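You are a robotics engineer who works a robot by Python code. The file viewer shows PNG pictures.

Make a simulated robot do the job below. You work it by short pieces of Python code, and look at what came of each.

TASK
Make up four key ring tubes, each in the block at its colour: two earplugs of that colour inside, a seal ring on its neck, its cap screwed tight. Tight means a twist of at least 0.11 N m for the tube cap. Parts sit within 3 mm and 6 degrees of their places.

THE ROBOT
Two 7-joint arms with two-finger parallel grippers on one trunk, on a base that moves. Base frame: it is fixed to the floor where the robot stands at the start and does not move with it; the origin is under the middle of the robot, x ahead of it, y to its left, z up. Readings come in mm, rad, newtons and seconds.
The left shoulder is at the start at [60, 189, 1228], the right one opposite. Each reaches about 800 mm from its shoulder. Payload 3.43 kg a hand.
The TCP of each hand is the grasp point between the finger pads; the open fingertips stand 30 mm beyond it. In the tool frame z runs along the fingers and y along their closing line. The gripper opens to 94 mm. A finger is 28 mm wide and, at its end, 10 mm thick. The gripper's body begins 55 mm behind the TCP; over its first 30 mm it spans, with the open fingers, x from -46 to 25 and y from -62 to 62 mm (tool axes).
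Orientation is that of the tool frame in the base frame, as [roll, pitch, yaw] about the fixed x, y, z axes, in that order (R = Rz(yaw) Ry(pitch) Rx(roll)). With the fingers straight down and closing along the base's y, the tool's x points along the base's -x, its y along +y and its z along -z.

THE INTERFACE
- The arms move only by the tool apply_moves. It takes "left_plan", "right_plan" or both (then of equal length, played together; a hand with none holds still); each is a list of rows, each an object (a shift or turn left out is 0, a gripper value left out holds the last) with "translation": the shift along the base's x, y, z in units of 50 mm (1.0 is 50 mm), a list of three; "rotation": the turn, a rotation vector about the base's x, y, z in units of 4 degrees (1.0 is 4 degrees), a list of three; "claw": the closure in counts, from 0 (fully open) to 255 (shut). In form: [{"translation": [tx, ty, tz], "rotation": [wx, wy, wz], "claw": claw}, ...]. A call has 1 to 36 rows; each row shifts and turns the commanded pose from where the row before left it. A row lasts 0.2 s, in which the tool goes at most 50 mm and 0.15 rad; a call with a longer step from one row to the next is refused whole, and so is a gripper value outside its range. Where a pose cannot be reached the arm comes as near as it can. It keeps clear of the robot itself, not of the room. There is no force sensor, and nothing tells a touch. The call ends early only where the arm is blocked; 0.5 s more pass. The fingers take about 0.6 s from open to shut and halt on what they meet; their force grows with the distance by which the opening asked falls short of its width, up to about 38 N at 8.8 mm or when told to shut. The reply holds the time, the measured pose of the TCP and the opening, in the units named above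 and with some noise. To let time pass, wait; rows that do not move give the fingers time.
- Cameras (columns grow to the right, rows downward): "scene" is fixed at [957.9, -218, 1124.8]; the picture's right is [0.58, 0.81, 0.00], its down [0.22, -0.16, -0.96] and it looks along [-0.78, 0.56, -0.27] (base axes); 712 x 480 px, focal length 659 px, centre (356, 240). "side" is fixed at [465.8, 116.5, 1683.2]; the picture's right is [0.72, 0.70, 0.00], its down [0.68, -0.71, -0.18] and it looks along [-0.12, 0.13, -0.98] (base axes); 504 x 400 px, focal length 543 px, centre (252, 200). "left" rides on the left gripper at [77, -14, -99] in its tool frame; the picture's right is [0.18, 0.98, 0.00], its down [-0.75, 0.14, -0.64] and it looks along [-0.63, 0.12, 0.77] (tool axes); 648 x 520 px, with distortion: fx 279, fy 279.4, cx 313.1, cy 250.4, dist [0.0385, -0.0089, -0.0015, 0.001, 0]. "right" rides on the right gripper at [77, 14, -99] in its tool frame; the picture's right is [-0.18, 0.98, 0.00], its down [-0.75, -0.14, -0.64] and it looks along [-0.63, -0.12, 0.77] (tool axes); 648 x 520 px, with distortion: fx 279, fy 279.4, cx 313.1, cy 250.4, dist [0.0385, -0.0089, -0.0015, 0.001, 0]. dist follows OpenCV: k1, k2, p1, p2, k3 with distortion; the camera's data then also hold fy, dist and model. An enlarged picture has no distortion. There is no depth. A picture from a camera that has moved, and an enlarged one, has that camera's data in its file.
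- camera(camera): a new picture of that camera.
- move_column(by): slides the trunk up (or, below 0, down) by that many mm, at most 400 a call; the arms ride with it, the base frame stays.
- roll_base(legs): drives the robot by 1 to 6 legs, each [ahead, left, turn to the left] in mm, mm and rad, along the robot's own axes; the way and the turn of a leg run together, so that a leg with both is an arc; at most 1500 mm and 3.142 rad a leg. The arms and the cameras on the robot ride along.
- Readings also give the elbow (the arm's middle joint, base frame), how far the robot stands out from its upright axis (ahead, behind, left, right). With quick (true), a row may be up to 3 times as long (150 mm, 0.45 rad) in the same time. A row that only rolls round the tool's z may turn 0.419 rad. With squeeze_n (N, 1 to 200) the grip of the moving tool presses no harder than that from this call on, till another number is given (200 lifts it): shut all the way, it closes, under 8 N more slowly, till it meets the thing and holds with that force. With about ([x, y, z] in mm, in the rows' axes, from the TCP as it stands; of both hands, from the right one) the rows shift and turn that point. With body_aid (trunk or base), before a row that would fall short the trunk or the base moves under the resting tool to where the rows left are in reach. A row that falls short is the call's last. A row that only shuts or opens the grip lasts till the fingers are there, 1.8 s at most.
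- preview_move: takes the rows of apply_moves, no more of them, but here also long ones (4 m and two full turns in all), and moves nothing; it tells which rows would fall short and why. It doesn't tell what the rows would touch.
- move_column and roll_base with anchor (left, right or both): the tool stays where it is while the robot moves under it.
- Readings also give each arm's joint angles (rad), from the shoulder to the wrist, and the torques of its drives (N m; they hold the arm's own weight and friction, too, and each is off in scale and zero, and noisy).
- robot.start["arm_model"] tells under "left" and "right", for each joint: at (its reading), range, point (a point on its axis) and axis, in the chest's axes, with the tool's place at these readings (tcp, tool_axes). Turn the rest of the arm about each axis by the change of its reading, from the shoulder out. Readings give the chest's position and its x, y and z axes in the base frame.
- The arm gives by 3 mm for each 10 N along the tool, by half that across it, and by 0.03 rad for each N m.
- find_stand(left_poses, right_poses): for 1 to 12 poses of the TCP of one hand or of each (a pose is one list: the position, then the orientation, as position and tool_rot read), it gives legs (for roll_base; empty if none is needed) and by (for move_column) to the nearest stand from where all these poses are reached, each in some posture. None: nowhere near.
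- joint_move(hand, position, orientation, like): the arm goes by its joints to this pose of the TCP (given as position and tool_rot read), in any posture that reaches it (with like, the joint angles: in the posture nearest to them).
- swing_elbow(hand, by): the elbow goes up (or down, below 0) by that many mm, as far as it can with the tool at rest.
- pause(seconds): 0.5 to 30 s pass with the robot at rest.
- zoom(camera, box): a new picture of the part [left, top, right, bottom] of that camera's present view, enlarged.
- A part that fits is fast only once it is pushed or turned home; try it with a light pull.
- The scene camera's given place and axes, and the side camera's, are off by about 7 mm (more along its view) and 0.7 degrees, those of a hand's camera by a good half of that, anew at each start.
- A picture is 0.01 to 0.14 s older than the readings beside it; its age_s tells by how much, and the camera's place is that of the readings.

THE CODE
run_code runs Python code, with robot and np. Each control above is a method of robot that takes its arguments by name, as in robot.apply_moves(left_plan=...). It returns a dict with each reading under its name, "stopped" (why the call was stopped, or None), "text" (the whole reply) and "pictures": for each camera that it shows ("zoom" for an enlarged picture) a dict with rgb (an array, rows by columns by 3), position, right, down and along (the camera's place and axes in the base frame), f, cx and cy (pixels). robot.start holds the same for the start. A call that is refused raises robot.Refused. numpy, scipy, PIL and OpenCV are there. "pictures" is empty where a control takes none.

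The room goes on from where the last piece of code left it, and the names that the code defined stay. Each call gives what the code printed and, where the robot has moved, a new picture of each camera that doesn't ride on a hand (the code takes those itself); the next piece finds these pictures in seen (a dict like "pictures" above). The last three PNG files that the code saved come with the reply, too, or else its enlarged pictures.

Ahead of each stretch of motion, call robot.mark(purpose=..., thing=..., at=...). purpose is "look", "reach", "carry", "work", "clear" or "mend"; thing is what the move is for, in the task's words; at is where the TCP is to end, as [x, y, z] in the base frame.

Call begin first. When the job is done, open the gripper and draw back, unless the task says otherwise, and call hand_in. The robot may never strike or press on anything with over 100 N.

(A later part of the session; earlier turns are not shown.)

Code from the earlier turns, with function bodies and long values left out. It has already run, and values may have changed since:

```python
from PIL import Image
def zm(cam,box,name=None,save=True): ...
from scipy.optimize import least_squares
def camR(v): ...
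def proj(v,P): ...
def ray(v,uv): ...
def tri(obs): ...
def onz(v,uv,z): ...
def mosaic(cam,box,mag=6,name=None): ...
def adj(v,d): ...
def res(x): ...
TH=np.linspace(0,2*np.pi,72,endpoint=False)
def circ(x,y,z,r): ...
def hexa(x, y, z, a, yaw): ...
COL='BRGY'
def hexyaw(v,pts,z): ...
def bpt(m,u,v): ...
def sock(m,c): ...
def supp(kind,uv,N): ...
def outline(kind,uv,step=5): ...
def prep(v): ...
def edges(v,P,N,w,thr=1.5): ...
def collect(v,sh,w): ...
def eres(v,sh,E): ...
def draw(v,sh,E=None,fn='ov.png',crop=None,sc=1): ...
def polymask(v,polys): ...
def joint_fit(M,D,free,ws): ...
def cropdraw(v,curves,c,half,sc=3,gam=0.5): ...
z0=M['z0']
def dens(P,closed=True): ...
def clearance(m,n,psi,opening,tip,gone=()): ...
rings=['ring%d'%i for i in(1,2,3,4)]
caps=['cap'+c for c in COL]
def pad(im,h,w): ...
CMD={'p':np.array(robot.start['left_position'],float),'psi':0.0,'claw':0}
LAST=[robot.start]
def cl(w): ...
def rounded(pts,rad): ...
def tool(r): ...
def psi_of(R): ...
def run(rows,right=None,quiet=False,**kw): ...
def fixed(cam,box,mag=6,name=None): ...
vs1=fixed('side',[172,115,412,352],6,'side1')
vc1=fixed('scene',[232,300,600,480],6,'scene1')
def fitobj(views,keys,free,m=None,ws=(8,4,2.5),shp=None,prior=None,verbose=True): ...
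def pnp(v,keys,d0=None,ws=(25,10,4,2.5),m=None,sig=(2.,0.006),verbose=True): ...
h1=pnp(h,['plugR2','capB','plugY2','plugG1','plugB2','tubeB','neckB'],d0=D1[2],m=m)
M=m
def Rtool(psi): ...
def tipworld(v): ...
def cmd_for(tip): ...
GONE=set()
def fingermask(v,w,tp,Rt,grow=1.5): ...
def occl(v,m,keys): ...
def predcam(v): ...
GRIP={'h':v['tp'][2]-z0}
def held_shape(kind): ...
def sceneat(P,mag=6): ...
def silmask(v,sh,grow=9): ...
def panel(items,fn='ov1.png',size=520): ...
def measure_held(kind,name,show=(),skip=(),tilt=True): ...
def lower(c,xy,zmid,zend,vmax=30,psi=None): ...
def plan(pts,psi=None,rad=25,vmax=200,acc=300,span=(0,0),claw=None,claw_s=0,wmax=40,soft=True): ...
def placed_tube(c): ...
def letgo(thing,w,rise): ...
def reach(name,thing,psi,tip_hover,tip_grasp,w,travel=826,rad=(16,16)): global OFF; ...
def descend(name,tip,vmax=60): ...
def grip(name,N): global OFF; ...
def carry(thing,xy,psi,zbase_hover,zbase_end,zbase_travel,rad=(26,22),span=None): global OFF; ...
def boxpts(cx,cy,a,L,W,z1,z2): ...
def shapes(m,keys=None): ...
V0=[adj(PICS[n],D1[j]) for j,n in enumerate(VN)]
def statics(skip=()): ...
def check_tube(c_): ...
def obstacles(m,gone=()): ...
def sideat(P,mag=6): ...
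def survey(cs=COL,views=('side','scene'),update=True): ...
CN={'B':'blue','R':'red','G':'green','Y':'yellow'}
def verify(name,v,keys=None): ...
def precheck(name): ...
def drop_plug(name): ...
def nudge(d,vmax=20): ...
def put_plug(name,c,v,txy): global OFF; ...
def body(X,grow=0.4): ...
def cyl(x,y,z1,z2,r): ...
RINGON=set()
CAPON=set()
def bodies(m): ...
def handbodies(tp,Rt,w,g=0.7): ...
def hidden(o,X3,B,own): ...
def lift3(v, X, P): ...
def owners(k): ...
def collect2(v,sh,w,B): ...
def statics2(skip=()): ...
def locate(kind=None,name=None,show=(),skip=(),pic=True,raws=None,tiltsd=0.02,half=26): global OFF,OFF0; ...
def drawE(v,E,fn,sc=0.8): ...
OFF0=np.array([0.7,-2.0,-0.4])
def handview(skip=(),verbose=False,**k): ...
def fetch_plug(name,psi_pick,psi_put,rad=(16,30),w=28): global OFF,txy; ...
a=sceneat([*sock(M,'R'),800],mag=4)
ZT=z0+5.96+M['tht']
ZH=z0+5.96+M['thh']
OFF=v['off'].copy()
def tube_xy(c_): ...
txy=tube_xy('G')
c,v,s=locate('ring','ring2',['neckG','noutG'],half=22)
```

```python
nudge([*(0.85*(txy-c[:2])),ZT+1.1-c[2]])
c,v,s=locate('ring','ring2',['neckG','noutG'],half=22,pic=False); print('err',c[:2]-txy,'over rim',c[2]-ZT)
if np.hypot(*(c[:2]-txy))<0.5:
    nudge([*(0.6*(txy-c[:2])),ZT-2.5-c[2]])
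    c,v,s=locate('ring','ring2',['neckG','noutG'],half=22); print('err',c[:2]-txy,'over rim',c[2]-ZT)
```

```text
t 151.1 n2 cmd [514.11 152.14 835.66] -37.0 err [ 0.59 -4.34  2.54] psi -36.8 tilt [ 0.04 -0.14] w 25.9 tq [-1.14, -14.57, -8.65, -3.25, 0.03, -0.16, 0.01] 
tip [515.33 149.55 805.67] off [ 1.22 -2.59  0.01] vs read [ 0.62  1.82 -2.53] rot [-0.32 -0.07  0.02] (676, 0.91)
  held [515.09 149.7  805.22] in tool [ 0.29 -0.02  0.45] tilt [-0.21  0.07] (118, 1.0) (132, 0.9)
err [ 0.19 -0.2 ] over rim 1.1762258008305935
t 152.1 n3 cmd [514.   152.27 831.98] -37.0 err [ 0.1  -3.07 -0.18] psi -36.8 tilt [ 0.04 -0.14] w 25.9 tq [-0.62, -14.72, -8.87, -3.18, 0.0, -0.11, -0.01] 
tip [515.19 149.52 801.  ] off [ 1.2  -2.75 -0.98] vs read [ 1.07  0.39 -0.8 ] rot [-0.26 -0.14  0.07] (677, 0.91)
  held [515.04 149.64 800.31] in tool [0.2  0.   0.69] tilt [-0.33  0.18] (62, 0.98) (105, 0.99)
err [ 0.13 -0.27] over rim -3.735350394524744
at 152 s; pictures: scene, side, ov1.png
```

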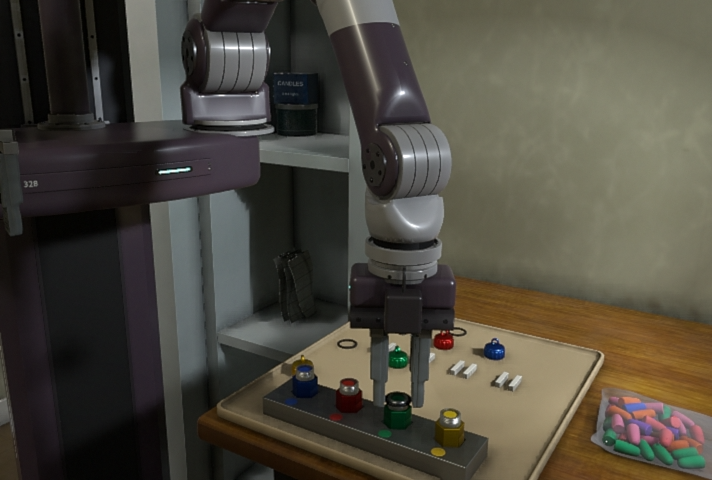

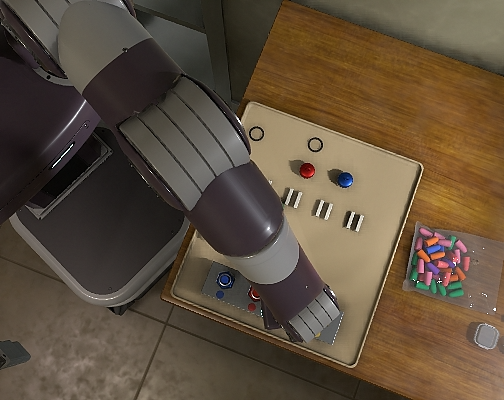

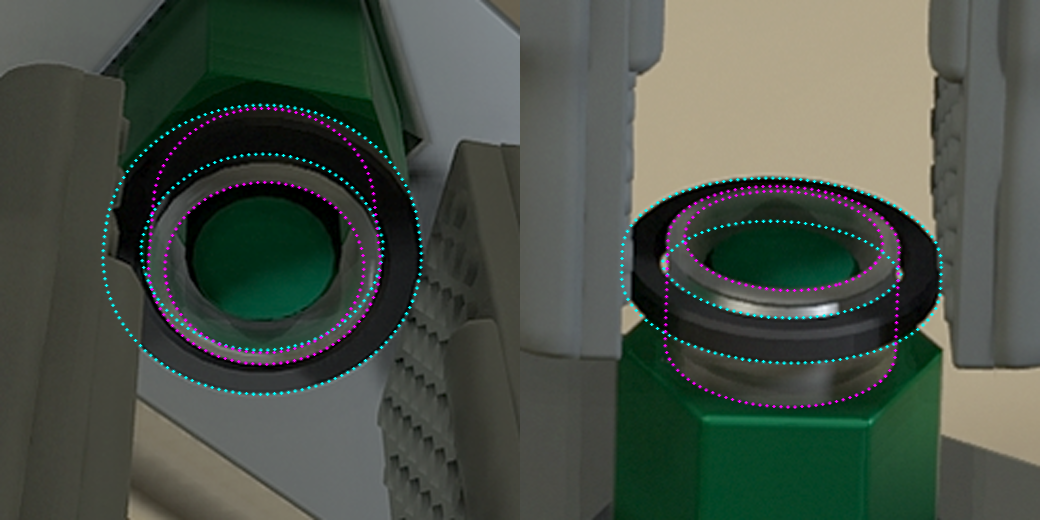

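```python
def ring_done(name,c_):
    letgo('seal ring',37,22); GONE.add(name); RINGON.add(name); M[name+'x'],M[name+'y']=tube_xy(c_); M[name+'z']=ZH-z0
def check_ring(name,c_,views=('side','scene')):
    P=[*tube_xy(c_),ZH]; vv=[sideat(P) if n=='side' else sceneat(P) for n in views]; B=bodies(M)
    m=dict(M)
    for wd in(8,4,2.5):
        sh=shapes(m,[name]); Es=[(prep(q),collect2(q,sh,wd,B))[1] for q in vv]; fr=[name+'x',name+'y',name+'z']
        def f(x):
            mm=dict(m); mm.update(zip(fr,x)); sh=shapes(mm,[name]); return np.r_[np.concatenate([eres(q,sh,E) for q,E in zip(vv,Es)]),0.3*(x-[M[k] for k in fr])]
        r=least_squares(f,[m[k] for k in fr],loss='cauchy'); m.update(zip(fr,r.x))
    print('  ring on',c_,np.array([m[name+'x'],m[name+'y']])-tube_xy(c_),'over shoulder %.2f'%(m[name+'z']+z0-ZH),len(r.fun),np.mean(abs(r.fun)<1.2).round(2))
    for k in fr: M[k]=m[k]
    panel([(q,shapes(M,[name]),np.array(P)+[0,0,3],22) for q in vv],fn='in.png',size=400)
nudge([*(0.6*(txy-c[:2])),ZH+0.5-c[2]])
c,v,s=locate('ring','ring2',['neckG','noutG'],half=22,pic=False); print('err',c[:2]-txy,'over shoulder',c[2]-ZH)
assert c[2]-ZH<2
precheck('ring3')
ring_done('ring2','G')
v=reach('ring3','seal ring',-62,6,0,37,travel=818,rad=(10,30)); verify('ring3',v,['ring3','ring3i'])
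check_ring('ring2','G')
```

```text
t 153.1 n4 cmd [513.92 152.43 826.09] -37.0 err [-0.52 -2.03  0.51] psi -36.8 tilt [ 0.04 -0.14] w 25.9 tq [0.0, -14.04, -8.71, -3.16, 0.03, -0.1, -0.05] 
tip [514.19 151.01 796.06] off [ 0.27 -1.42 -0.02] vs read [ 0.77  0.68 -0.54] rot [-0.22 -0.18  0.07] (635, 0.88)
  held [514.06 151.12 795.26] in tool [0.17 0.02 0.8 ] tilt [-0.42 -0.16] (80, 0.96) (45, 0.78)
err [-0.84  1.22] over shoulder 1.3488872858861214
  pre ring3 [-0.03  0.  ] [(37, 0.97)]
t 157.7 n17 cmd [356.43 385.09 792.59] -62.0 err [-0.53 -2.69  0.31] psi -61.9 tilt [-0.15 -0.15] w 36.9 tq [-0.72, -11.49, -7.73, -1.94, -0.05, -0.05, -0.01] 
tip [358.03 382.96 762.19] off [ 1.6  -2.13 -0.41] vs read [ 2.21  0.64 -0.71] rot [-0.03  0.03  0.05] (305, 0.98)
  pnp 
  seen ring3 shift [-0.01  0.  ] [(104, 0.97)]
  ring on G [-0.16  0.01] over shoulder 0.49 109 0.93
at 158 s; pictures: scene, side, in.png
```

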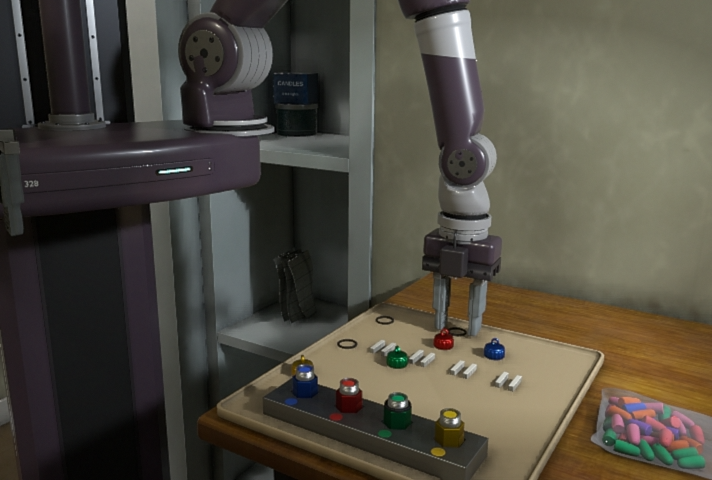

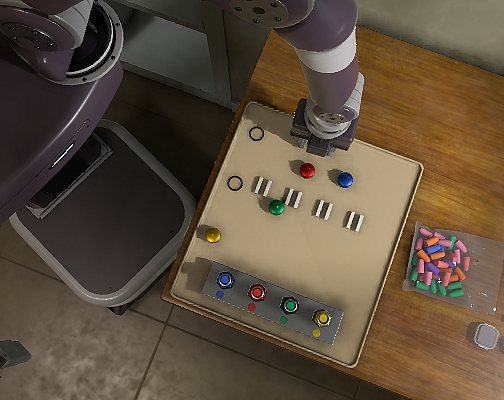

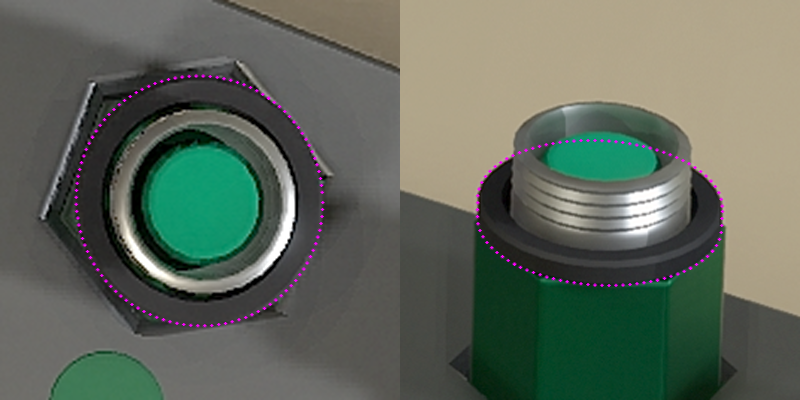

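```python
ZH=z0+5.96+32.0
def pick_ring(name,v):
    global OFF
    OFF=v['off'].copy(); descend(name,-0.1,vmax=20)
    v=handview(); h=v['tp'][2]-z0; print('tip over tray %.2f'%h)
    if h>0.9:
        nudge([0,0,-h]); v=handview(); h=v['tp'][2]-z0; print('tip over tray %.2f'%h)
    assert -0.8<h<1.0
    run([{'claw':255}],squeeze_n=6); assert 24.5<LAST[0]['left_gripper_width']<27.5
    GRIP['h']=max(h,0); GRIP['o']=np.zeros(3); c,v,s=locate('ring',name,[],pic=False)
    GRIP['o']=np.array([v['o'][0],0,0]); GRIP['h']=v['o'][2]
def bring_ring(name,c_,psi=-37):
    global txy
    txy=tube_xy(c_); carry('seal ring',txy,psi,ZT+3.2,ZH+0.8,ZT+18,rad=(32,12))
    c,v,s=locate('ring',name,['neck'+c_,'nout'+c_],half=22); print('err',c[:2]-txy,'over rim %.2f'%(c[2]-ZT))
    return c,v,s
pick_ring('ring3',v)
c,v,s=bring_ring('ring3','Y')
```

```text
t 159.6 n4 cmd [355.54 385.19 786.67] -62.0 err [-0.34 -2.99  2.13] psi -61.9 tilt [-0.15 -0.15] w 36.9 tq [-0.81, -11.55, -7.71, -2.04, -0.07, -0.07, -0.01] 
tip [357.28 383.55 756.8 ] off [ 1.75 -1.64  0.13] vs read [ 2.16  1.43 -2.  ] rot [-0.04  0.04  0.06] (307, 0.96)
tip over tray 0.44
t 160.5 n1 cmd [355.54 385.19 786.67] -62.0 err [-0.14 -2.29  1.13] psi -61.8 tilt [-0.05 -0.09] w 26.0 tq [-0.09, -11.44, -7.65, -2.11, -0.07, 0.0, -0.03] 
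tip [357.6  382.87 756.68] off [ 2.06 -2.32  0.01] vs read [ 2.22  0.02 -1.12] rot [0.1  0.02 0.12] (183, 0.97)
  held [357.59 382.72 756.41] in tool [-0.13 -0.08  0.27] tilt [ 0.  -0.1] (84, 0.99) (69, 1.0)
t 164.6 n17 cmd [564.21 173.63 837.57] -37.0 err [-1.91 -3.13  0.43] psi -37.2 tilt [-0.04 -0.15] w 26.0 tq [-0.29, -15.71, -9.49, -3.97, -0.01, -0.1, -0.08] 
tip [563.8  171.71 806.28] off [-0.42 -1.92 -1.29] vs read [ 1.52  1.29 -1.72] rot [-0.12 -0.1  -0.13] (745, 0.93)
  held [563.98 171.45 805.84] in tool [-0.31 -0.09  0.44] tilt [-0.    0.15] (126, 0.95) (135, 0.93)
err [-2.03 -0.02] over rim 1.79
at 165 s; pictures: scene, side, ov1.png
```

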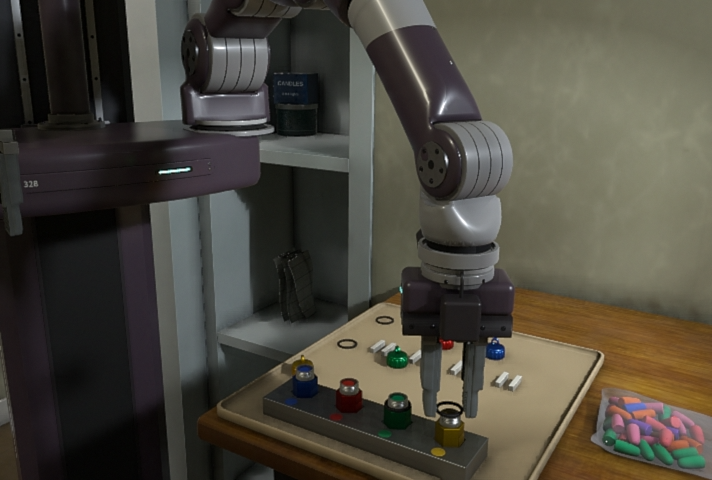

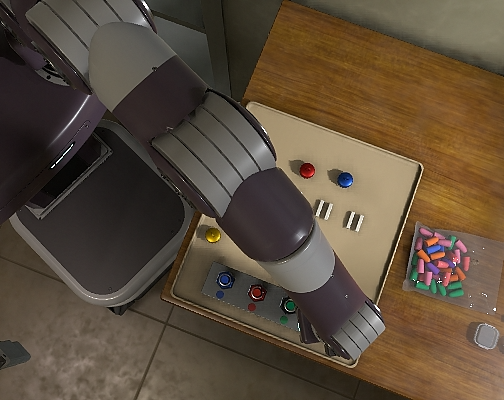

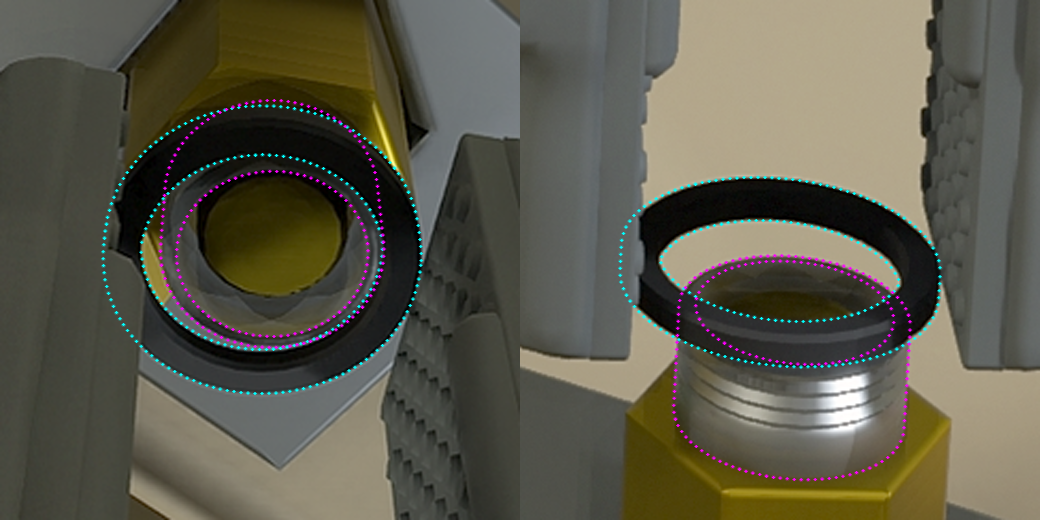

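```python
def set_ring(name,c_,c):
    txy=tube_xy(c_); show=['neck'+c_,'nout'+c_]
    for i in range(4):
        e=txy-c[:2]
        if np.hypot(*e)<0.5 and c[2]-ZT<2.2: break
        nudge([*(0.85*e),min(0,ZT+1.2-c[2]) if c[2]-ZT>0.6 else 0.6])
        c,v,s=locate('ring',name,show,half=22,pic=False); print('err',c[:2]-txy,'over rim %.2f'%(c[2]-ZT))
    else: raise RuntimeError('not centred')
    e=txy-c[:2]; lower(c,c[:2]+0.7*e,c[2]-0.7,ZT-3.0,vmax=20)
    c,v,s=locate('ring',name,show,half=22); print('err',c[:2]-txy,'over rim %.2f'%(c[2]-ZT))
    assert c[2]<ZT-1.2 and abs(v['o'][2]-GRIP['h'])<0.9 and np.degrees(np.hypot(*v['Ro'][:2,2]))<3
    nudge([*(0.6*(txy-c[:2])),ZH+0.5-c[2]])
    c,v,s=locate('ring',name,show,half=22,pic=False); print('err',c[:2]-txy,'over shoulder %.2f'%(c[2]-ZH))
    assert c[2]-ZH<2.2
    ring_done(name,c_)
precheck('ring1')
set_ring('ring3','Y',c)
OFF0[0]=1.2
v=reach('ring1','seal ring',20,6,0,37,travel=820,rad=(10,30)); verify('ring1',v,['ring1','ring1i'])
check_ring('ring3','Y')
```

```text
pre ring1 [0.02 0.01] [(50, 1.0)]
t 165.3 n2 cmd [565.94 173.64 836.97] -37.0 err [-0.64 -2.44  0.83] psi -37.2 tilt [ 0.07 -0.1 ] w 26.0 tq [-0.83, -15.11, -9.51, -4.05, -0.04, -0.04, 0.05] 
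tip [566.28 172.25 806.65] off [ 0.34 -1.39 -0.33] vs read [ 0.94  1.1  -1.15] rot [-0.07 -0.07 -0.16] (752, 0.93)
  held [566.48 172.01 806.23] in tool [-0.31 -0.08  0.42] tilt [-0.06  0.08] (122, 1.0) (129, 0.91)
err [0.46 0.54] over rim 2.19
t 165.8 n2 cmd [565.54 173.19 835.99] -37.0 err [-1.34 -2.39  0.71] psi -37.2 tilt [ 0.03 -0.06] w 26.0 tq [-0.7, -15.72, -9.53, -3.83, 0.01, -0.07, 0.0] 
tip [565.75 171.81 805.58] off [ 0.2  -1.38 -0.41] vs read [ 1.53  1.04 -1.12] rot [-0.07 -0.08 -0.17] (758, 0.93)
  held [565.99 171.56 805.14] in tool [-0.34 -0.05  0.45] tilt [-0.13  0.01] (130, 1.0) (136, 0.96)
err [-0.03  0.09] over rim 1.10
t 166.6 n3 cmd [565.56 173.12 831.89] -37.0 err [-0.66 -1.92  0.51] psi -37.2 tilt [-0.04 -0.15] w 26.0 tq [-0.4, -15.83, -9.7, -4.09, -0.01, -0.1, -0.02] 
tip [565.73 171.4  801.43] off [ 0.17 -1.72 -0.46] vs read [ 0.85  0.28 -0.97] rot [-0.1  -0.08 -0.14] (715, 0.91)
  held [565.97 171.11 800.91] in tool [-0.37 -0.09  0.52] tilt [-0.02  0.08] (87, 0.93) (112, 0.96)
err [-0.04 -0.36] over rim -3.13
t 167.7 n4 cmd [565.59 173.34 825.81] -37.0 err [-1.29 -2.64  0.59] psi -37.2 tilt [-0.04 -0.15] w 26.0 tq [-0.57, -15.67, -9.4, -3.78, 0.03, -0.16, 0.0] 
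tip [565.85 171.19 796.15] off [ 0.26 -2.15  0.34] vs read [ 1.57  0.57 -0.25] rot [-0.07 -0.05 -0.18] (752, 0.92)
  held [566.05 170.97 795.72] in tool [-0.3  -0.05  0.44] tilt [-0.22  0.22] (62, 0.95) (63, 0.98)
err [ 0.04 -0.5 ] over shoulder 1.39
t 172.8 n19 cmd [267.91 327.21 792.46] 20.0 err [-3.01 -2.71  1.44] psi 20.0 tilt [-0.13 -0.33] w 37.0 tq [-0.44, -7.64, -6.84, -0.67, 0.03, -0.14, -0.04] 
tip [268.15 324.73 762.55] off [ 0.24 -2.47  0.09] vs read [ 3.32  0.41 -1.35] rot [-0.02  0.04 -0.03] (322, 0.96)
  pnp 
  seen ring1 shift [ 0. -0.] [(100, 0.96)]
  ring on Y [ 0.2  -0.38] over shoulder 0.18 131 0.95
at 173 s; pictures: scene, side, ov1.png, in.png
```

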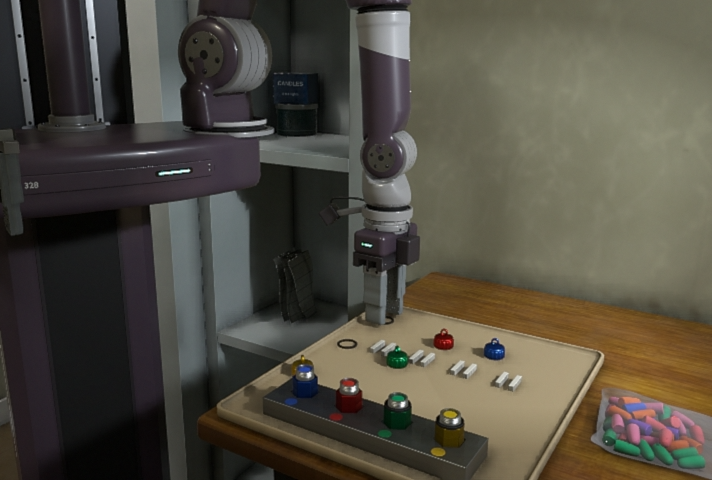

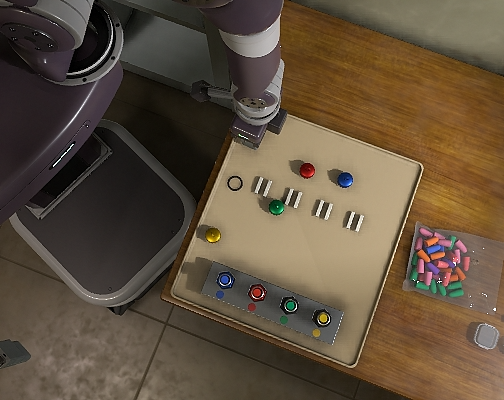

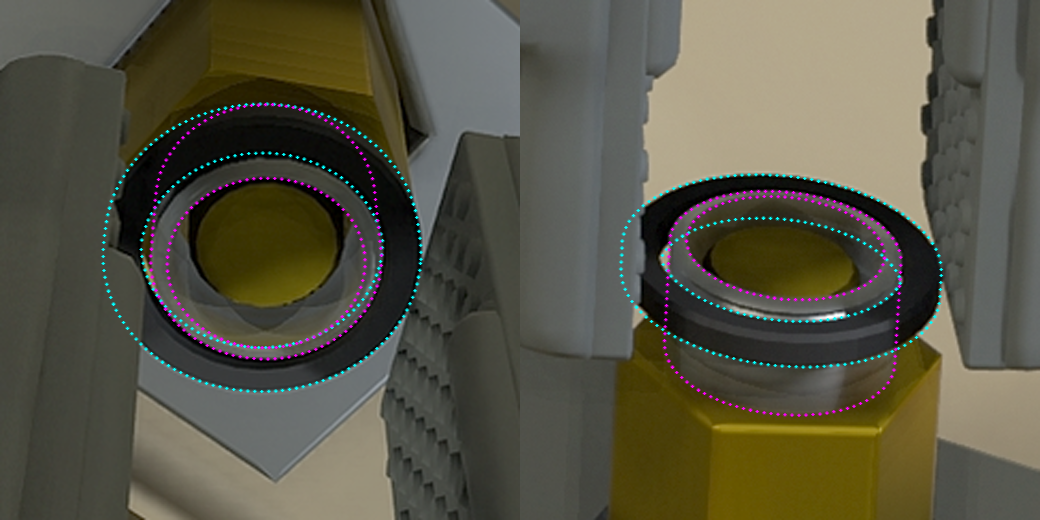

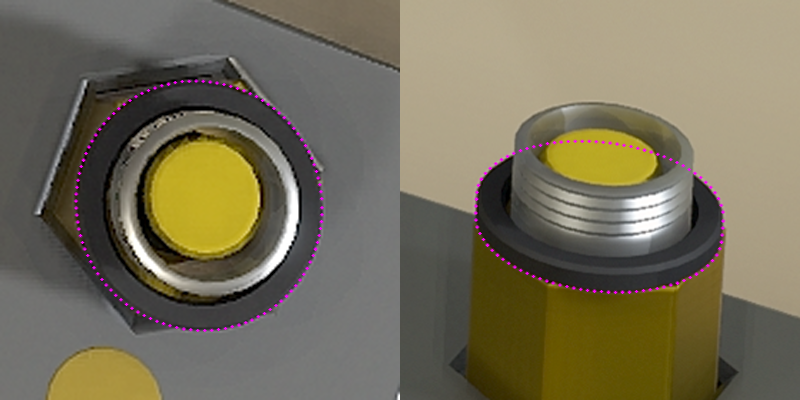

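```python
pick_ring('ring1',v)
OFF0=np.array([0.6,OFF0[1]+0.2,-0.3])
c,v,s=bring_ring('ring1','R',psi=-25)
```

```text
t 174.1 n4 cmd [268.87 327.81 786.18] 20.0 err [-1.37 -3.11  2.52] psi 20.1 tilt [-0.02 -0.11] w 37.0 tq [-0.44, -7.9, -6.98, -0.93, -0.03, -0.19, -0.04] 
tip [269.45 325.61 756.76] off [ 0.58 -2.21  0.58] vs read [ 1.96  0.96 -1.94] rot [ 0.03 -0.01 -0.  ] (326, 0.96)
tip over tray 0.39
t 175.3 n1 cmd [268.87 327.81 786.18] 20.0 err [-0.97 -3.21  2.42] psi 20.1 tilt [ 0.07 -0.01] w 26.5 tq [-0.56, -6.76, -6.19, -0.73, 0.0, 0.04, 0.0] 
tip [269.85 325.58 756.68] off [ 0.98 -2.23  0.51] vs read [ 1.91  0.99 -1.92] rot [0.13 0.01 0.02] (218, 0.96)
  held [269.12 325.34 756.38] in tool [0.77 0.02 0.3 ] tilt [0.06 0.1 ] (103, 0.95) (22, 1.0)
t 179.1 n17 cmd [463.16 129.34 837.84] -25.0 err [ 0.54 -2.34  0.36] psi -24.8 tilt [0.22 0.06] w 26.5 tq [-0.21, -11.97, -9.1, -3.44, 0.04, -0.06, -0.09] 
tip [464.24 127.75 807.76] off [ 1.07 -1.58 -0.08] vs read [ 0.42  0.72 -0.44] rot [ 0.19 -0.15  0.15] (620, 0.87)
  held [463.73 127.93 807.17] in tool [ 0.53 -0.05  0.59] tilt [-0.24 -0.01] (133, 1.0) (130, 0.99)
err [0.67 0.27] over rim 3.13
at 179 s; pictures: scene, side, ov1.png
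```

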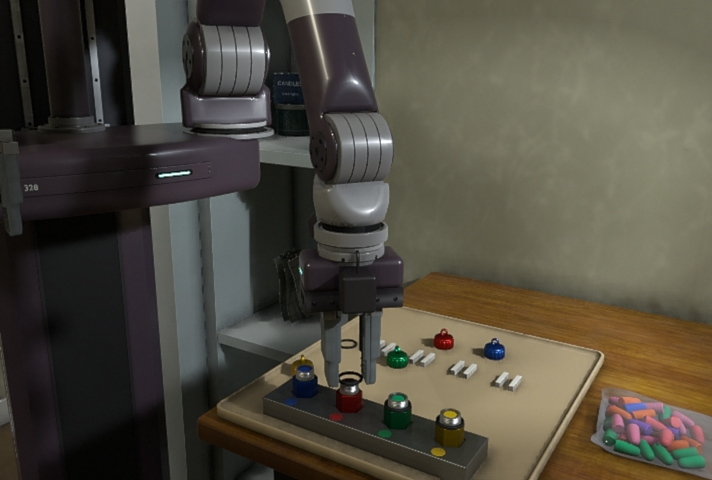

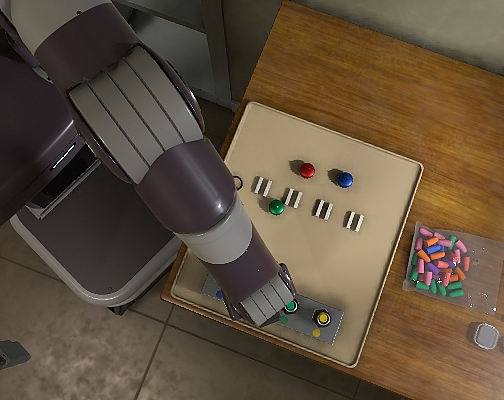

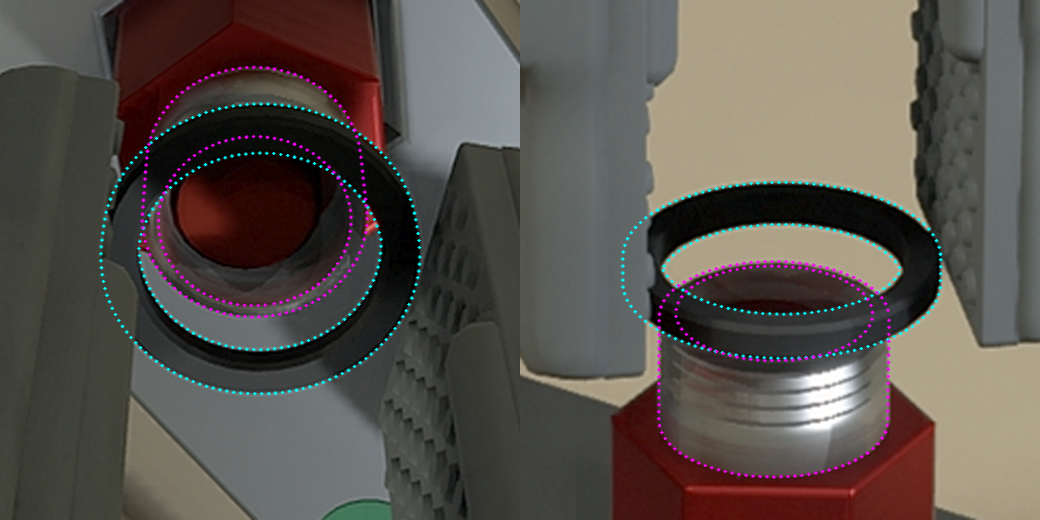

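```python
set_ring('ring1','R',c)
v=reach('ring4','seal ring',20,6,0,37,travel=820,rad=(10,28)); verify('ring4',v,['ring4','ring4i'])
check_ring('ring1','R')
pick_ring('ring4',v)
OFF0=np.array([0.7,OFF0[1]+0.3,-0.4])
c,v,s=bring_ring('ring4','B',psi=-15)
```

```text
t 179.7 n2 cmd [462.59 129.11 835.91] -25.0 err [ 0.01 -2.31  1.79] psi -24.8 tilt [0.22 0.06] w 26.5 tq [-0.53, -11.9, -8.64, -3.13, -0.01, -0.11, -0.07] 
tip [463.62 127.21 806.39] off [ 1.02 -1.9   0.48] vs read [ 0.9   0.37 -1.31] rot [ 0.22 -0.18  0.18] (589, 0.9)
  held [463.09 127.41 805.85] in tool [ 0.57 -0.04  0.54] tilt [-0.22  0.03] (130, 0.99) (121, 0.97)
err [ 0.02 -0.26] over rim 1.81
t 180.5 n3 cmd [462.57 129.29 831.1 ] -25.0 err [ 0.33 -2.59  1.8 ] psi -24.8 tilt [0.22 0.06] w 26.5 tq [-0.71, -12.2, -8.72, -3.27, -0.02, -0.14, -0.03] 
tip [462.97 127.35 800.64] off [ 0.39 -1.94 -0.46] vs read [-0.05  0.62 -2.26] rot [ 0.2  -0.16  0.18] (556, 0.9)
  held [462.45 127.54 799.94] in tool [ 0.55 -0.05  0.7 ] tilt [-0.37  0.12] (100, 0.98) (92, 0.99)
err [-0.61 -0.12] over rim -4.11
t 181.3 n3 cmd [462.94 129.36 825.99] -25.0 err [-1.84 -1.96 -0.19] psi -24.8 tilt [0.22 0.06] w 26.5 tq [-0.61, -12.47, -8.91, -2.83, 0.01, -0.13, -0.01] 
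tip [463.17 128.21 795.74] off [ 0.23 -1.15 -0.25] vs read [ 1.96  0.78 -0.06] rot [ 0.09 -0.07  0.04] (498, 0.8)
  held [462.64 128.49 795.17] in tool [0.6  0.03 0.57] tilt [-0.28  0.03] (80, 0.99) (56, 0.89)
err [-0.43  0.83] over shoulder 0.84
t 185.3 n15 cmd [304.32 236.82 792.56] 20.0 err [-0.92 -2.22  1.34] psi 19.9 tilt [-0.11 -0.2 ] w 36.5 tq [-0.36, -8.14, -6.55, -0.96, 0.05, -0.11, -0.02] 
tip [304.86 235.6  762.61] off [ 0.54 -1.22  0.05] vs read [ 1.52  1.1  -1.29] rot [ 0.11  0.06 -0.28] (234, 0.94)
  pnp 
  seen ring4 shift [-0.02 -0.  ] [(95, 0.96)]
  ring on R [-0.1   0.31] over shoulder 0.00 113 0.93
t 186.3 n4 cmd [304.25 236.49 786.22] 20.0 err [-1.85 -1.19  1.48] psi 19.9 tilt [-0.   -0.16] w 36.5 tq [-1.13, -6.93, -5.57, -0.14, -0.02, 0.2, -0.01] 
tip [304.72 236.06 756.78] off [ 0.47 -0.43  0.56] vs read [ 2.32  0.84 -0.92] rot [ 0.11  0.01 -0.35] (234, 0.95)
tip over tray 0.41
t 187.5 n1 cmd [304.25 236.49 786.22] 20.0 err [-1.25 -2.59  1.18] psi 20.0 tilt [-0.05 -0.04] w 26.4 tq [-0.74, -7.64, -6.53, -1.27, 0.03, -0.27, -0.02] 
tip [303.95 235.37 756.74] off [-0.3  -1.13  0.52] vs read [ 0.97  1.49 -0.66] rot [ 0.22 -0.1  -0.12] (111, 0.86)
  held [304.49 235.52 756.32] in tool [-0.55 -0.04  0.42] tilt [-0.06 -0.21] (98, 0.93) (40, 1.0)
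t 190.5 n14 cmd [410.51 107.03 838.06] -15.0 err [-1.91 -2.73  2.14] psi -15.0 tilt [-0.2 -0.1] w 26.4 tq [-0.47, -10.45, -8.62, -2.81, -0.01, -0.12, 0.0] 
tip [410.02 105.31 808.08] off [-0.49 -1.72  0.01] vs read [ 1.52  1.06 -2.12] rot [0.1  0.02 0.01] (677, 0.91)
  held [410.62 105.12 807.66] in tool [-0.63 -0.03  0.41] tilt [-0.14  0.  ] (136, 0.99) (94, 0.97)
err [-1.12 -1.03] over rim 3.62
at 190 s; pictures: scene, side, in.png, ov1.png
```

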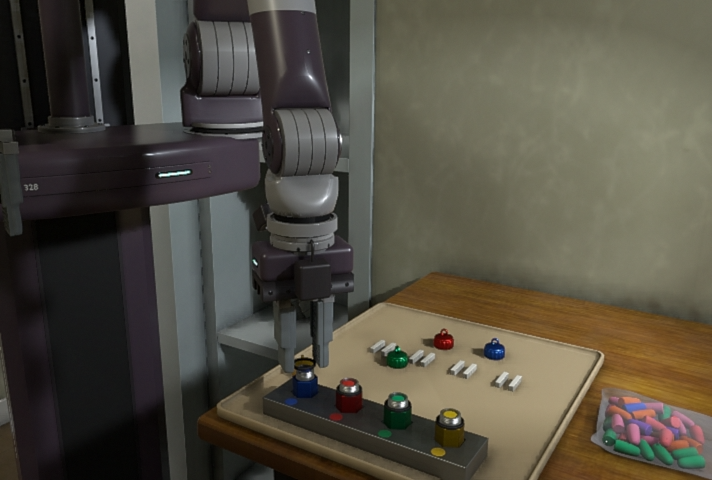

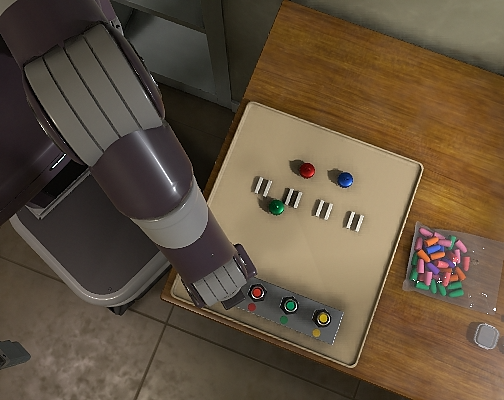

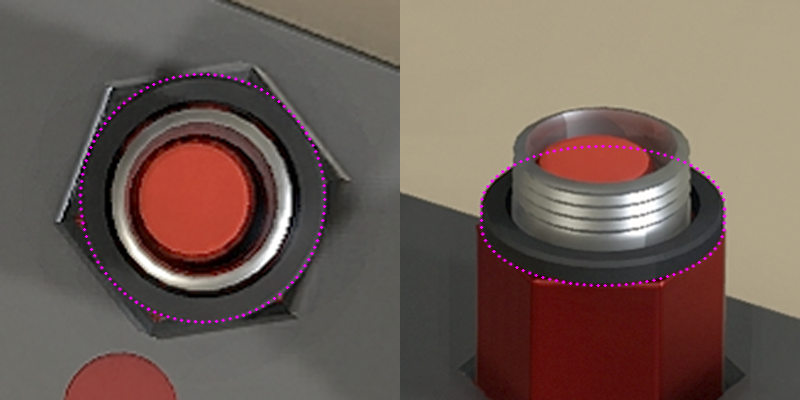

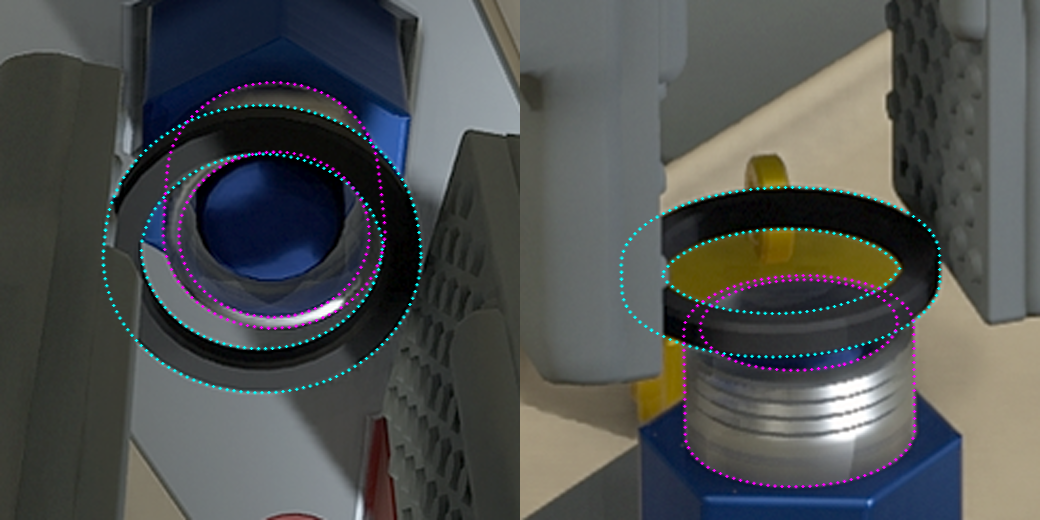

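```python
set_ring('ring4','B',c)
for n in caps:
    print(n,[(p,float(clearance(M,n,p,35,3,list(GONE))[0])) for p in(-20,0,10,23,35,42,50,60,75,90,113)])
    precheck(n)
```

```text
t 191.3 n3 cmd [411.46 107.9  835.64] -15.0 err [-0.16 -3.8   0.66] psi -15.0 tilt [-0.09 -0.13] w 26.4 tq [-0.52, -10.63, -8.56, -3.2, 0.02, -0.12, -0.01] 
tip [411.84 105.34 804.67] off [ 0.39 -2.56 -0.97] vs read [ 0.59  1.31 -1.63] rot [ 0.11 -0.02  0.05] (641, 0.87)
  held [412.37 105.15 804.39] in tool [-0.56 -0.05  0.29] tilt [-0.05 -0.17] (132, 0.98) (111, 0.96)
err [ 0.63 -0.99] over rim 0.34
t 191.9 n2 cmd [410.92 108.75 836.24] -15.0 err [-0.92 -3.75  0.66] psi -15.0 tilt [-0.09 -0.13] w 26.4 tq [-0.16, -10.46, -8.49, -2.8, 0.0, -0.04, 0.01] 
tip [411.14 106.57 806.01] off [ 0.22 -2.18 -0.23] vs read [ 1.19  1.64 -0.89] rot [ 0.06 -0.03  0.03] (693, 0.88)
  held [411.74 106.36 805.6 ] in tool [-0.63 -0.04  0.41] tilt [-0.11 -0.05] (126, 0.98) (97, 0.94)
err [0.   0.22] over rim 1.56
t 193.0 n3 cmd [410.92 108.6  831.68] -15.0 err [-0.12 -2.   -0.28] psi -15.0 tilt [-0.09 -0.13] w 26.4 tq [-1.01, -10.85, -8.0, -2.69, -0.03, -0.11, 0.02] 
tip [411.39 107.06 800.5 ] off [ 0.46 -1.54 -1.18] vs read [ 0.63  0.52 -0.9 ] rot [0.08 0.02 0.05] (650, 0.9)
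  held [411.9  106.86 800.09] in tool [-0.55 -0.05  0.4 ] tilt [-0.08  0.1 ] (86, 0.98) (75, 0.97)
err [0.16 0.72] over rim -3.95
t 194.1 n4 cmd [410.82 108.17 826.41] -15.0 err [ 0.28 -3.07  0.19] psi -15.0 tilt [-0.09 -0.13] w 26.4 tq [-0.58, -10.88, -7.75, -2.59, 0.06, -0.16, -0.03] 
tip [412.14 106.18 795.59] off [ 1.32 -1.99 -0.82] vs read [ 1.09  1.14 -1.01] rot [ 0.17 -0.11 -0.  ] (580, 0.79)
  held [412.57 106.   795.37] in tool [-0.46 -0.06  0.22] tilt [-0.    0.24] (63, 1.0) (56, 0.95)
err [ 0.83 -0.15] over shoulder 1.04
capB [(-20, 16.7), (0, 16.6), (10, 18.2), (23, 18.3), (35, 16.1), (42, 15.3), (50, 16.0), (60, 19.2), (75, 24.1), (90, 22.4), (113, 25.0)]
  pre capB [-0.48  0.43] [(59, 0.93)]
capR [(-20, 8.1), (0, 7.1), (10, 7.7), (23, 9.9), (35, 8.0), (42, 8.4), (50, 7.1), (60, 7.2), (75, 12.9), (90, 19.2), (113, 24.4)]
  pre capR [-0.48  0.42] [(48, 0.96)]
capG [(-20, 0.0), (0, 0.0), (10, 0.0), (23, 0.0), (35, 0.0), (42, 0.5), (50, 0.0), (60, 0.0), (75, 0.0), (90, 0.0), (113, 0.0)]
  pre capG [-0.49  0.2 ] [(43, 0.91)]
capY [(-20, 0.0), (0, 2.1), (10, 6.0), (23, 12.0), (35, 6.6), (42, 3.7), (50, 0.8), (60, 0.0), (75, 0.0), (90, 0.0), (113, 0.0)]
  pre capY [-0.4   0.18] [(34, 0.88)]
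at 195 s; pictures: scene, side, ov1.png
```

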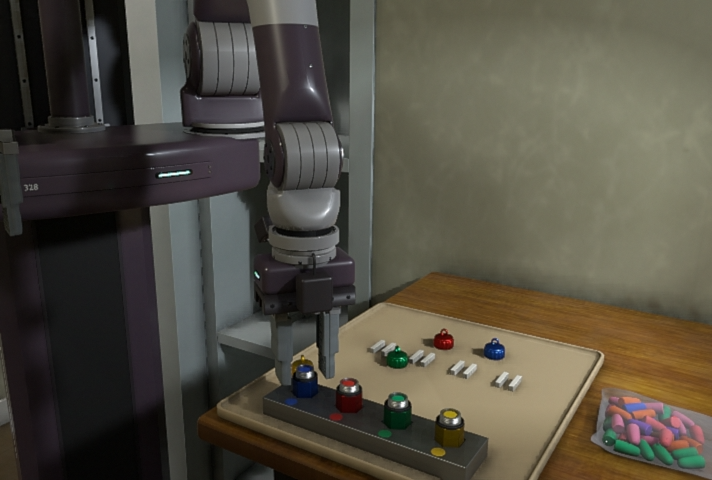

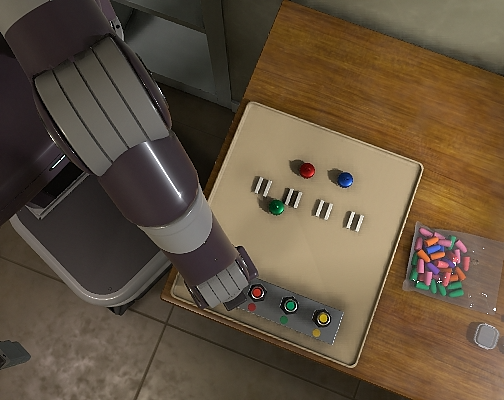

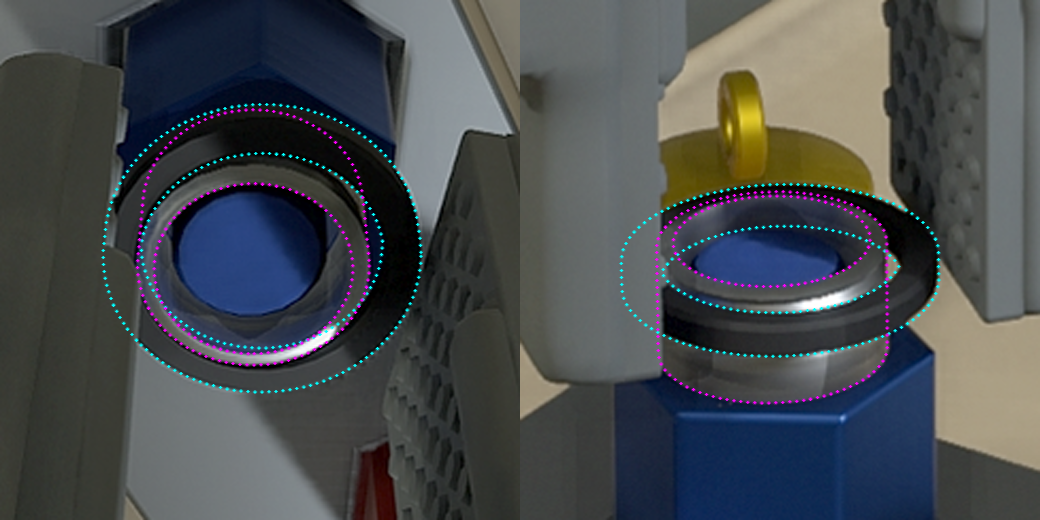

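```python
def capbody(m,x=0,y=0,z=0):
    return np.r_[circ(x,y,z,m['c_r0']),circ(x,y,z+m['c_z1'],m['cr']),circ(x,y,z+m['c_z2'],m['cr']),circ(x,y,z+m['ch'],m['cr2'])]
def eyelet(m,a,x=0,y=0,z=0):
    e=np.array([np.cos(a),np.sin(a),0]); n=np.array([-e[1],e[0],0]); C=np.cos(TH)[:,None]*e+np.sin(TH)[:,None]*[0,0,1.]
    return np.vstack([np.array([x,y,z+m['e_z']])+r*C+s*t*n for r,t in((m['e_r'],m['e_t']-0.4),(m['e_r']-0.4,m['e_t'])) for s in(1,-1)])
_shapes1=shapes
def shapes(m,keys=None):
    out=_shapes1(m,keys)
    for c in COL:
        k='cap'+c
        if 'c_r0' in m:
            if k in out: out[k]=('hull',capbody(m,m[k+'x'],m[k+'y'],m['z0']+m.get(k+'z',0)))
            if keys is not None and 'eye'+c in keys: out['eye'+c]=('hull',eyelet(m,m[k+'a'],m[k+'x'],m[k+'y'],m['z0']+m.get(k+'z',0)))
    return out
m=dict(M); m.update(c_r0=12.4,c_z1=0.8,c_z2=10.5,ch=13.2,cr2=12.2,e_z=20.5,e_r=5.,e_t=1.4)
for c_,(a,b) in {'Y':((238,699),(255,732)),'G':((616,531),(640,559)),'R':((799,322),(833,325)),'B':((1029,381),(1063,381))}.items():
    d=onz(V0[0],b,777)-onz(V0[0],a,777); m['cap%sa'%c_]=np.arctan2(d[1],d[0])
VV=V0+[h1,vs1,vc1]
fr=['c_r0','c_z1','c_z2','ch','cr2','cr']+['cap%s%s'%(c_,a) for c_ in COL for a in 'xy']
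m=fitobj(VV,caps,fr,m,ws=(4,2.5),prior={'c_z1':(0.8,.3),'c_z2':(10.5,.5)})
fr2=['e_z','e_r','e_t']+['cap%sa'%c_ for c_ in COL]
m=fitobj(VV,['eye'+c_ for c_ in COL],fr2,m,ws=(5,2.5),prior={'cap%sa'%c_:(m['cap%sa'%c_],.1) for c_ in COL})
for k in fr+fr2: M[k]=m[k]
_hs0=held_shape
def held_shape(kind):
    if kind!='cap': return _hs0(kind)
    return lambda m,keys=None: {'hb':('hull',capbody(M))}
q=shapes(M,caps+['eye'+c_ for c_ in COL]); P=[M['capGx'],M['capGy'],z0+11]
panel([(V0[1],q,P,20),(V0[2],q,P,20),(V0[0],q,P,20)],fn='in.png',size=400)
v=reach('capY','yellow cap',23,30,3.5,36,travel=822,rad=(12,20)); verify('capY',v)
check_ring('ring4','B',('scene',))
```

```text
{'c_r0': 12.509, 'c_z1': 1.022, 'c_z2': 9.887, 'ch': 13.673, 'cr2': 12.184, 'cr': 13.258, 'capBx': 437.641, 'capBy': 371.051, 'capRx': 379.461, 'capRy': 337.44, 'capGx': 386.045, 'capGy': 253.891, 'capYx': 342.542, 'capYy': 144.374} [(128, 0.81), (203, 0.94), (156, 0.87), (186, 0.91), (37, 0.76), (119, 0.86), (201, 0.91)]
{'e_z': 19.74, 'e_r': 5.069, 'e_t': 1.351, 'capBa': 0.735, 'capRa': 0.641, 'capGa': -0.147, 'capYa': -0.351} [(50, 0.76), (77, 0.87), (60, 0.9), (57, 0.89), (30, 0.83), (40, 0.8), (66, 0.89)]
t 197.5 n12 cmd [341.76 146.25 817.15] 23.0 err [-2.26 -2.75  0.25] psi 23.2 tilt [-0.05 -0.18] w 36.6 tq [-1.02, -8.66, -7.4, -1.45, 0.08, -0.15, -0.07] 
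tip [341.81 144.26 785.84] off [ 0.05 -1.99 -1.32] vs read [ 2.34  0.86 -1.56] rot [ 0.1  -0.01  0.11] (250, 0.83)
  pnp 
  seen capY shift [0.01 0.03] [(55, 0.91)]
  ring on B [-2.76  1.81] over shoulder -1.96 53 0.98
at 198 s; pictures: scene, side, in.png
```

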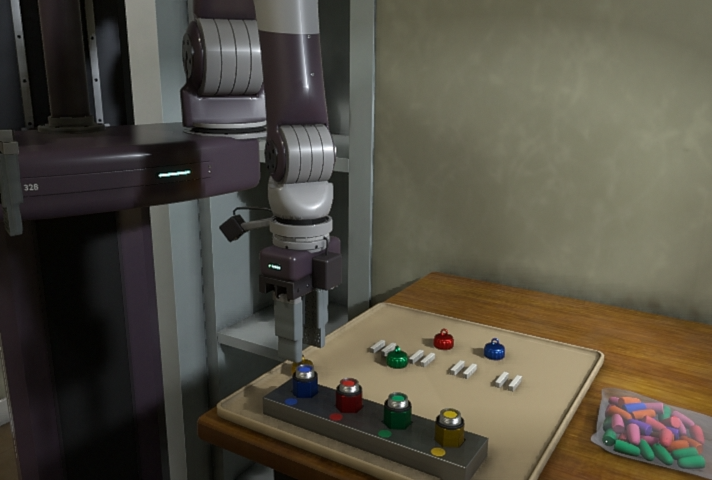

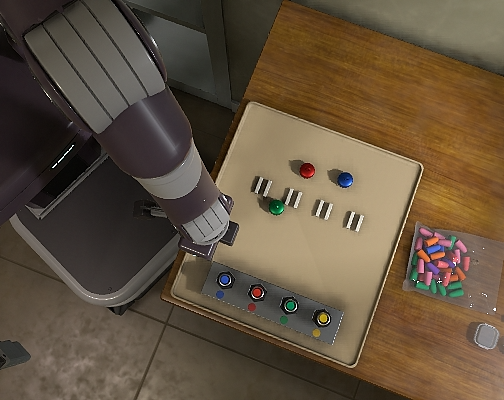

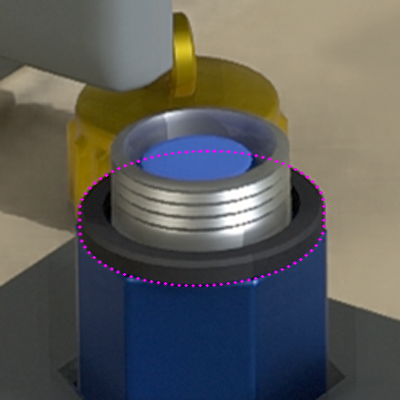

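```python
M['ring4x'],M['ring4y']=tube_xy('B'); M['ring4z']=ZH-z0
def survey2(cs=COL):
    B=bodies(M)
    for c_ in cs:
        k='tube'+c_; P=[*sock(M,c_),795]; vv=[sideat(P),sceneat(P)]; m=dict(M); fr=[k+'x',k+'y',k+'z']; keys=['neck'+c_,'nout'+c_]
        for wd in(5,2.5):
            sh=shapes(m,keys); Es=[(prep(q),collect2(q,sh,wd,B))[1] for q in vv]
            def f(x):
                mm=dict(m); mm.update(zip(fr,x)); sh=shapes(mm,keys); return np.concatenate([eres(q,sh,E) for q,E in zip(vv,Es)])/0.6
            r=least_squares(f,[m[j] for j in fr],loss='cauchy'); m.update(zip(fr,r.x))
        print('  tube',c_,r.x[:2]-sock(M,c_),'z %.2f'%r.x[2],len(r.fun),np.mean(abs(r.fun)<2).round(2)); M[k+'x'],M[k+'y']=r.x[:2]
survey2()
RING={'G':'ring2','Y':'ring3','R':'ring1','B':'ring4'}
for c_ in 'YGRB': check_ring(RING[c_],c_)
def pick_cap(name,v,tip=3.3,N=14):
    global OFF
    OFF=0.6*v['off']+0.4*OFF0; descend(name,tip,vmax=50)
    v=handview(); h=v['tp'][2]-z0; print('tip over tray %.2f'%h)
    run([{'claw':255}],squeeze_n=N); assert 23<LAST[0]['left_gripper_width']<27.5
    GRIP['h']=h; GRIP['o']=np.zeros(3); c,v,s=locate('cap',name,[],pic=False)
    GRIP['o']=np.array([v['o'][0],0,0]); GRIP['h']=v['o'][2]
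def bring_cap(name,psi=143):
    global txy
    c_=name[3]; txy=tube_xy(c_); carry(CN[c_]+' cap',txy,psi,ZT+3.5,ZH+2.4,ZT+(30 if CAPON else 18),rad=(32,14))
    c,v,s=locate('cap',name,['neck'+c_,'nout'+c_],half=24); print('err',c[:2]-txy,'over rim %.2f'%(c[2]-ZT))
    return c,v,s
pick_cap('capY',v)
OFF0=np.array([0.3,OFF0[1],-0.4])
print(robot.preview_move(left_plan=[{'translation':((np.array([*tube_xy('Y'),ZT+37])-CMD['p'])/50).tolist(),'rotation':[0,0,30]}]+[{'rotation':[0,0,-25]}]*3)['text'])
c,v,s=bring_cap('capY',psi=150); print(LAST[0]['left_joint angles'])
```

```text
tube B [0.11 0.11] z 5.85 144 0.97
  tube R [-0.1  -0.27] z 5.95 166 0.96
  tube G [0.28 0.09] z 5.99 156 0.96
  tube Y [-0.03 -0.24] z 6.01 164 0.96
  ring on Y [ 0.14 -0.38] over shoulder 0.19 132 0.93
  ring on G [-0.16 -0.  ] over shoulder 0.07 102 0.92
  ring on R [-0.06  0.29] over shoulder 0.03 100 0.95
  ring on B [ 0.37 -0.06] over shoulder -0.00 96 0.95
t 199.1 n6 cmd [342.33 146.34 790.87] 23.0 err [-1.43 -2.34  0.83] psi 23.2 tilt [-0.05 -0.18] w 36.6 tq [-0.6, -8.99, -7.17, -1.31, -0.02, -0.04, 0.01] 
tip [343.02 144.48 760.99] off [ 0.69 -1.85  0.12] vs read [ 2.14  0.58 -0.71] rot [0.05 0.21 0.02] (120, 0.94)
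tip over tray 4.62
t 200.6 n1 cmd [342.33 146.34 790.87] 23.0 err [-1.03 -2.34  0.93] psi 23.2 tilt [-0.32  0.02] w 25.7 tq [-0.64, -9.46, -7.4, -1.17, 0.08, 0.02, -0.07] 
tip [343.73 144.89 760.84] off [ 1.4  -1.45 -0.03] vs read [ 2.6   0.88 -0.97] rot [ 0.16 -0.02  0.14] (83, 0.94)
  held [342.9  144.52 756.61] in tool [ 0.91 -0.02  4.22] tilt [-0.27  0.06] (48, 0.92) (12, 0.92)
every row is in reach
t 205.6 n23 cmd [565.   173.61 842.17] 150.0 err [-1.7  -1.41  1.13] psi 149.8 tilt [0.2  0.12] w 25.7 tq [-0.64, -15.11, -9.93, -4.95, -0.04, -0.04, -0.03] 
tip [565.12 171.69 811.6 ] off [ 0.12 -1.92 -0.57] vs read [ 1.72 -0.57 -1.7 ] rot [-0.14  0.03 -0.07] (243, 0.95)
  held [565.6  171.46 807.07] in tool [ 0.53 -0.05  4.52] tilt [ 0.5  -0.61] (48, 0.88) (69, 0.97)
err [-0.48 -0.  ] over rim 3.03
[-0.037, 0.846, 0.642, 0.829, -0.003, 0.822, 2.653]
at 206 s; pictures: scene, side, in.png, ov1.png
```

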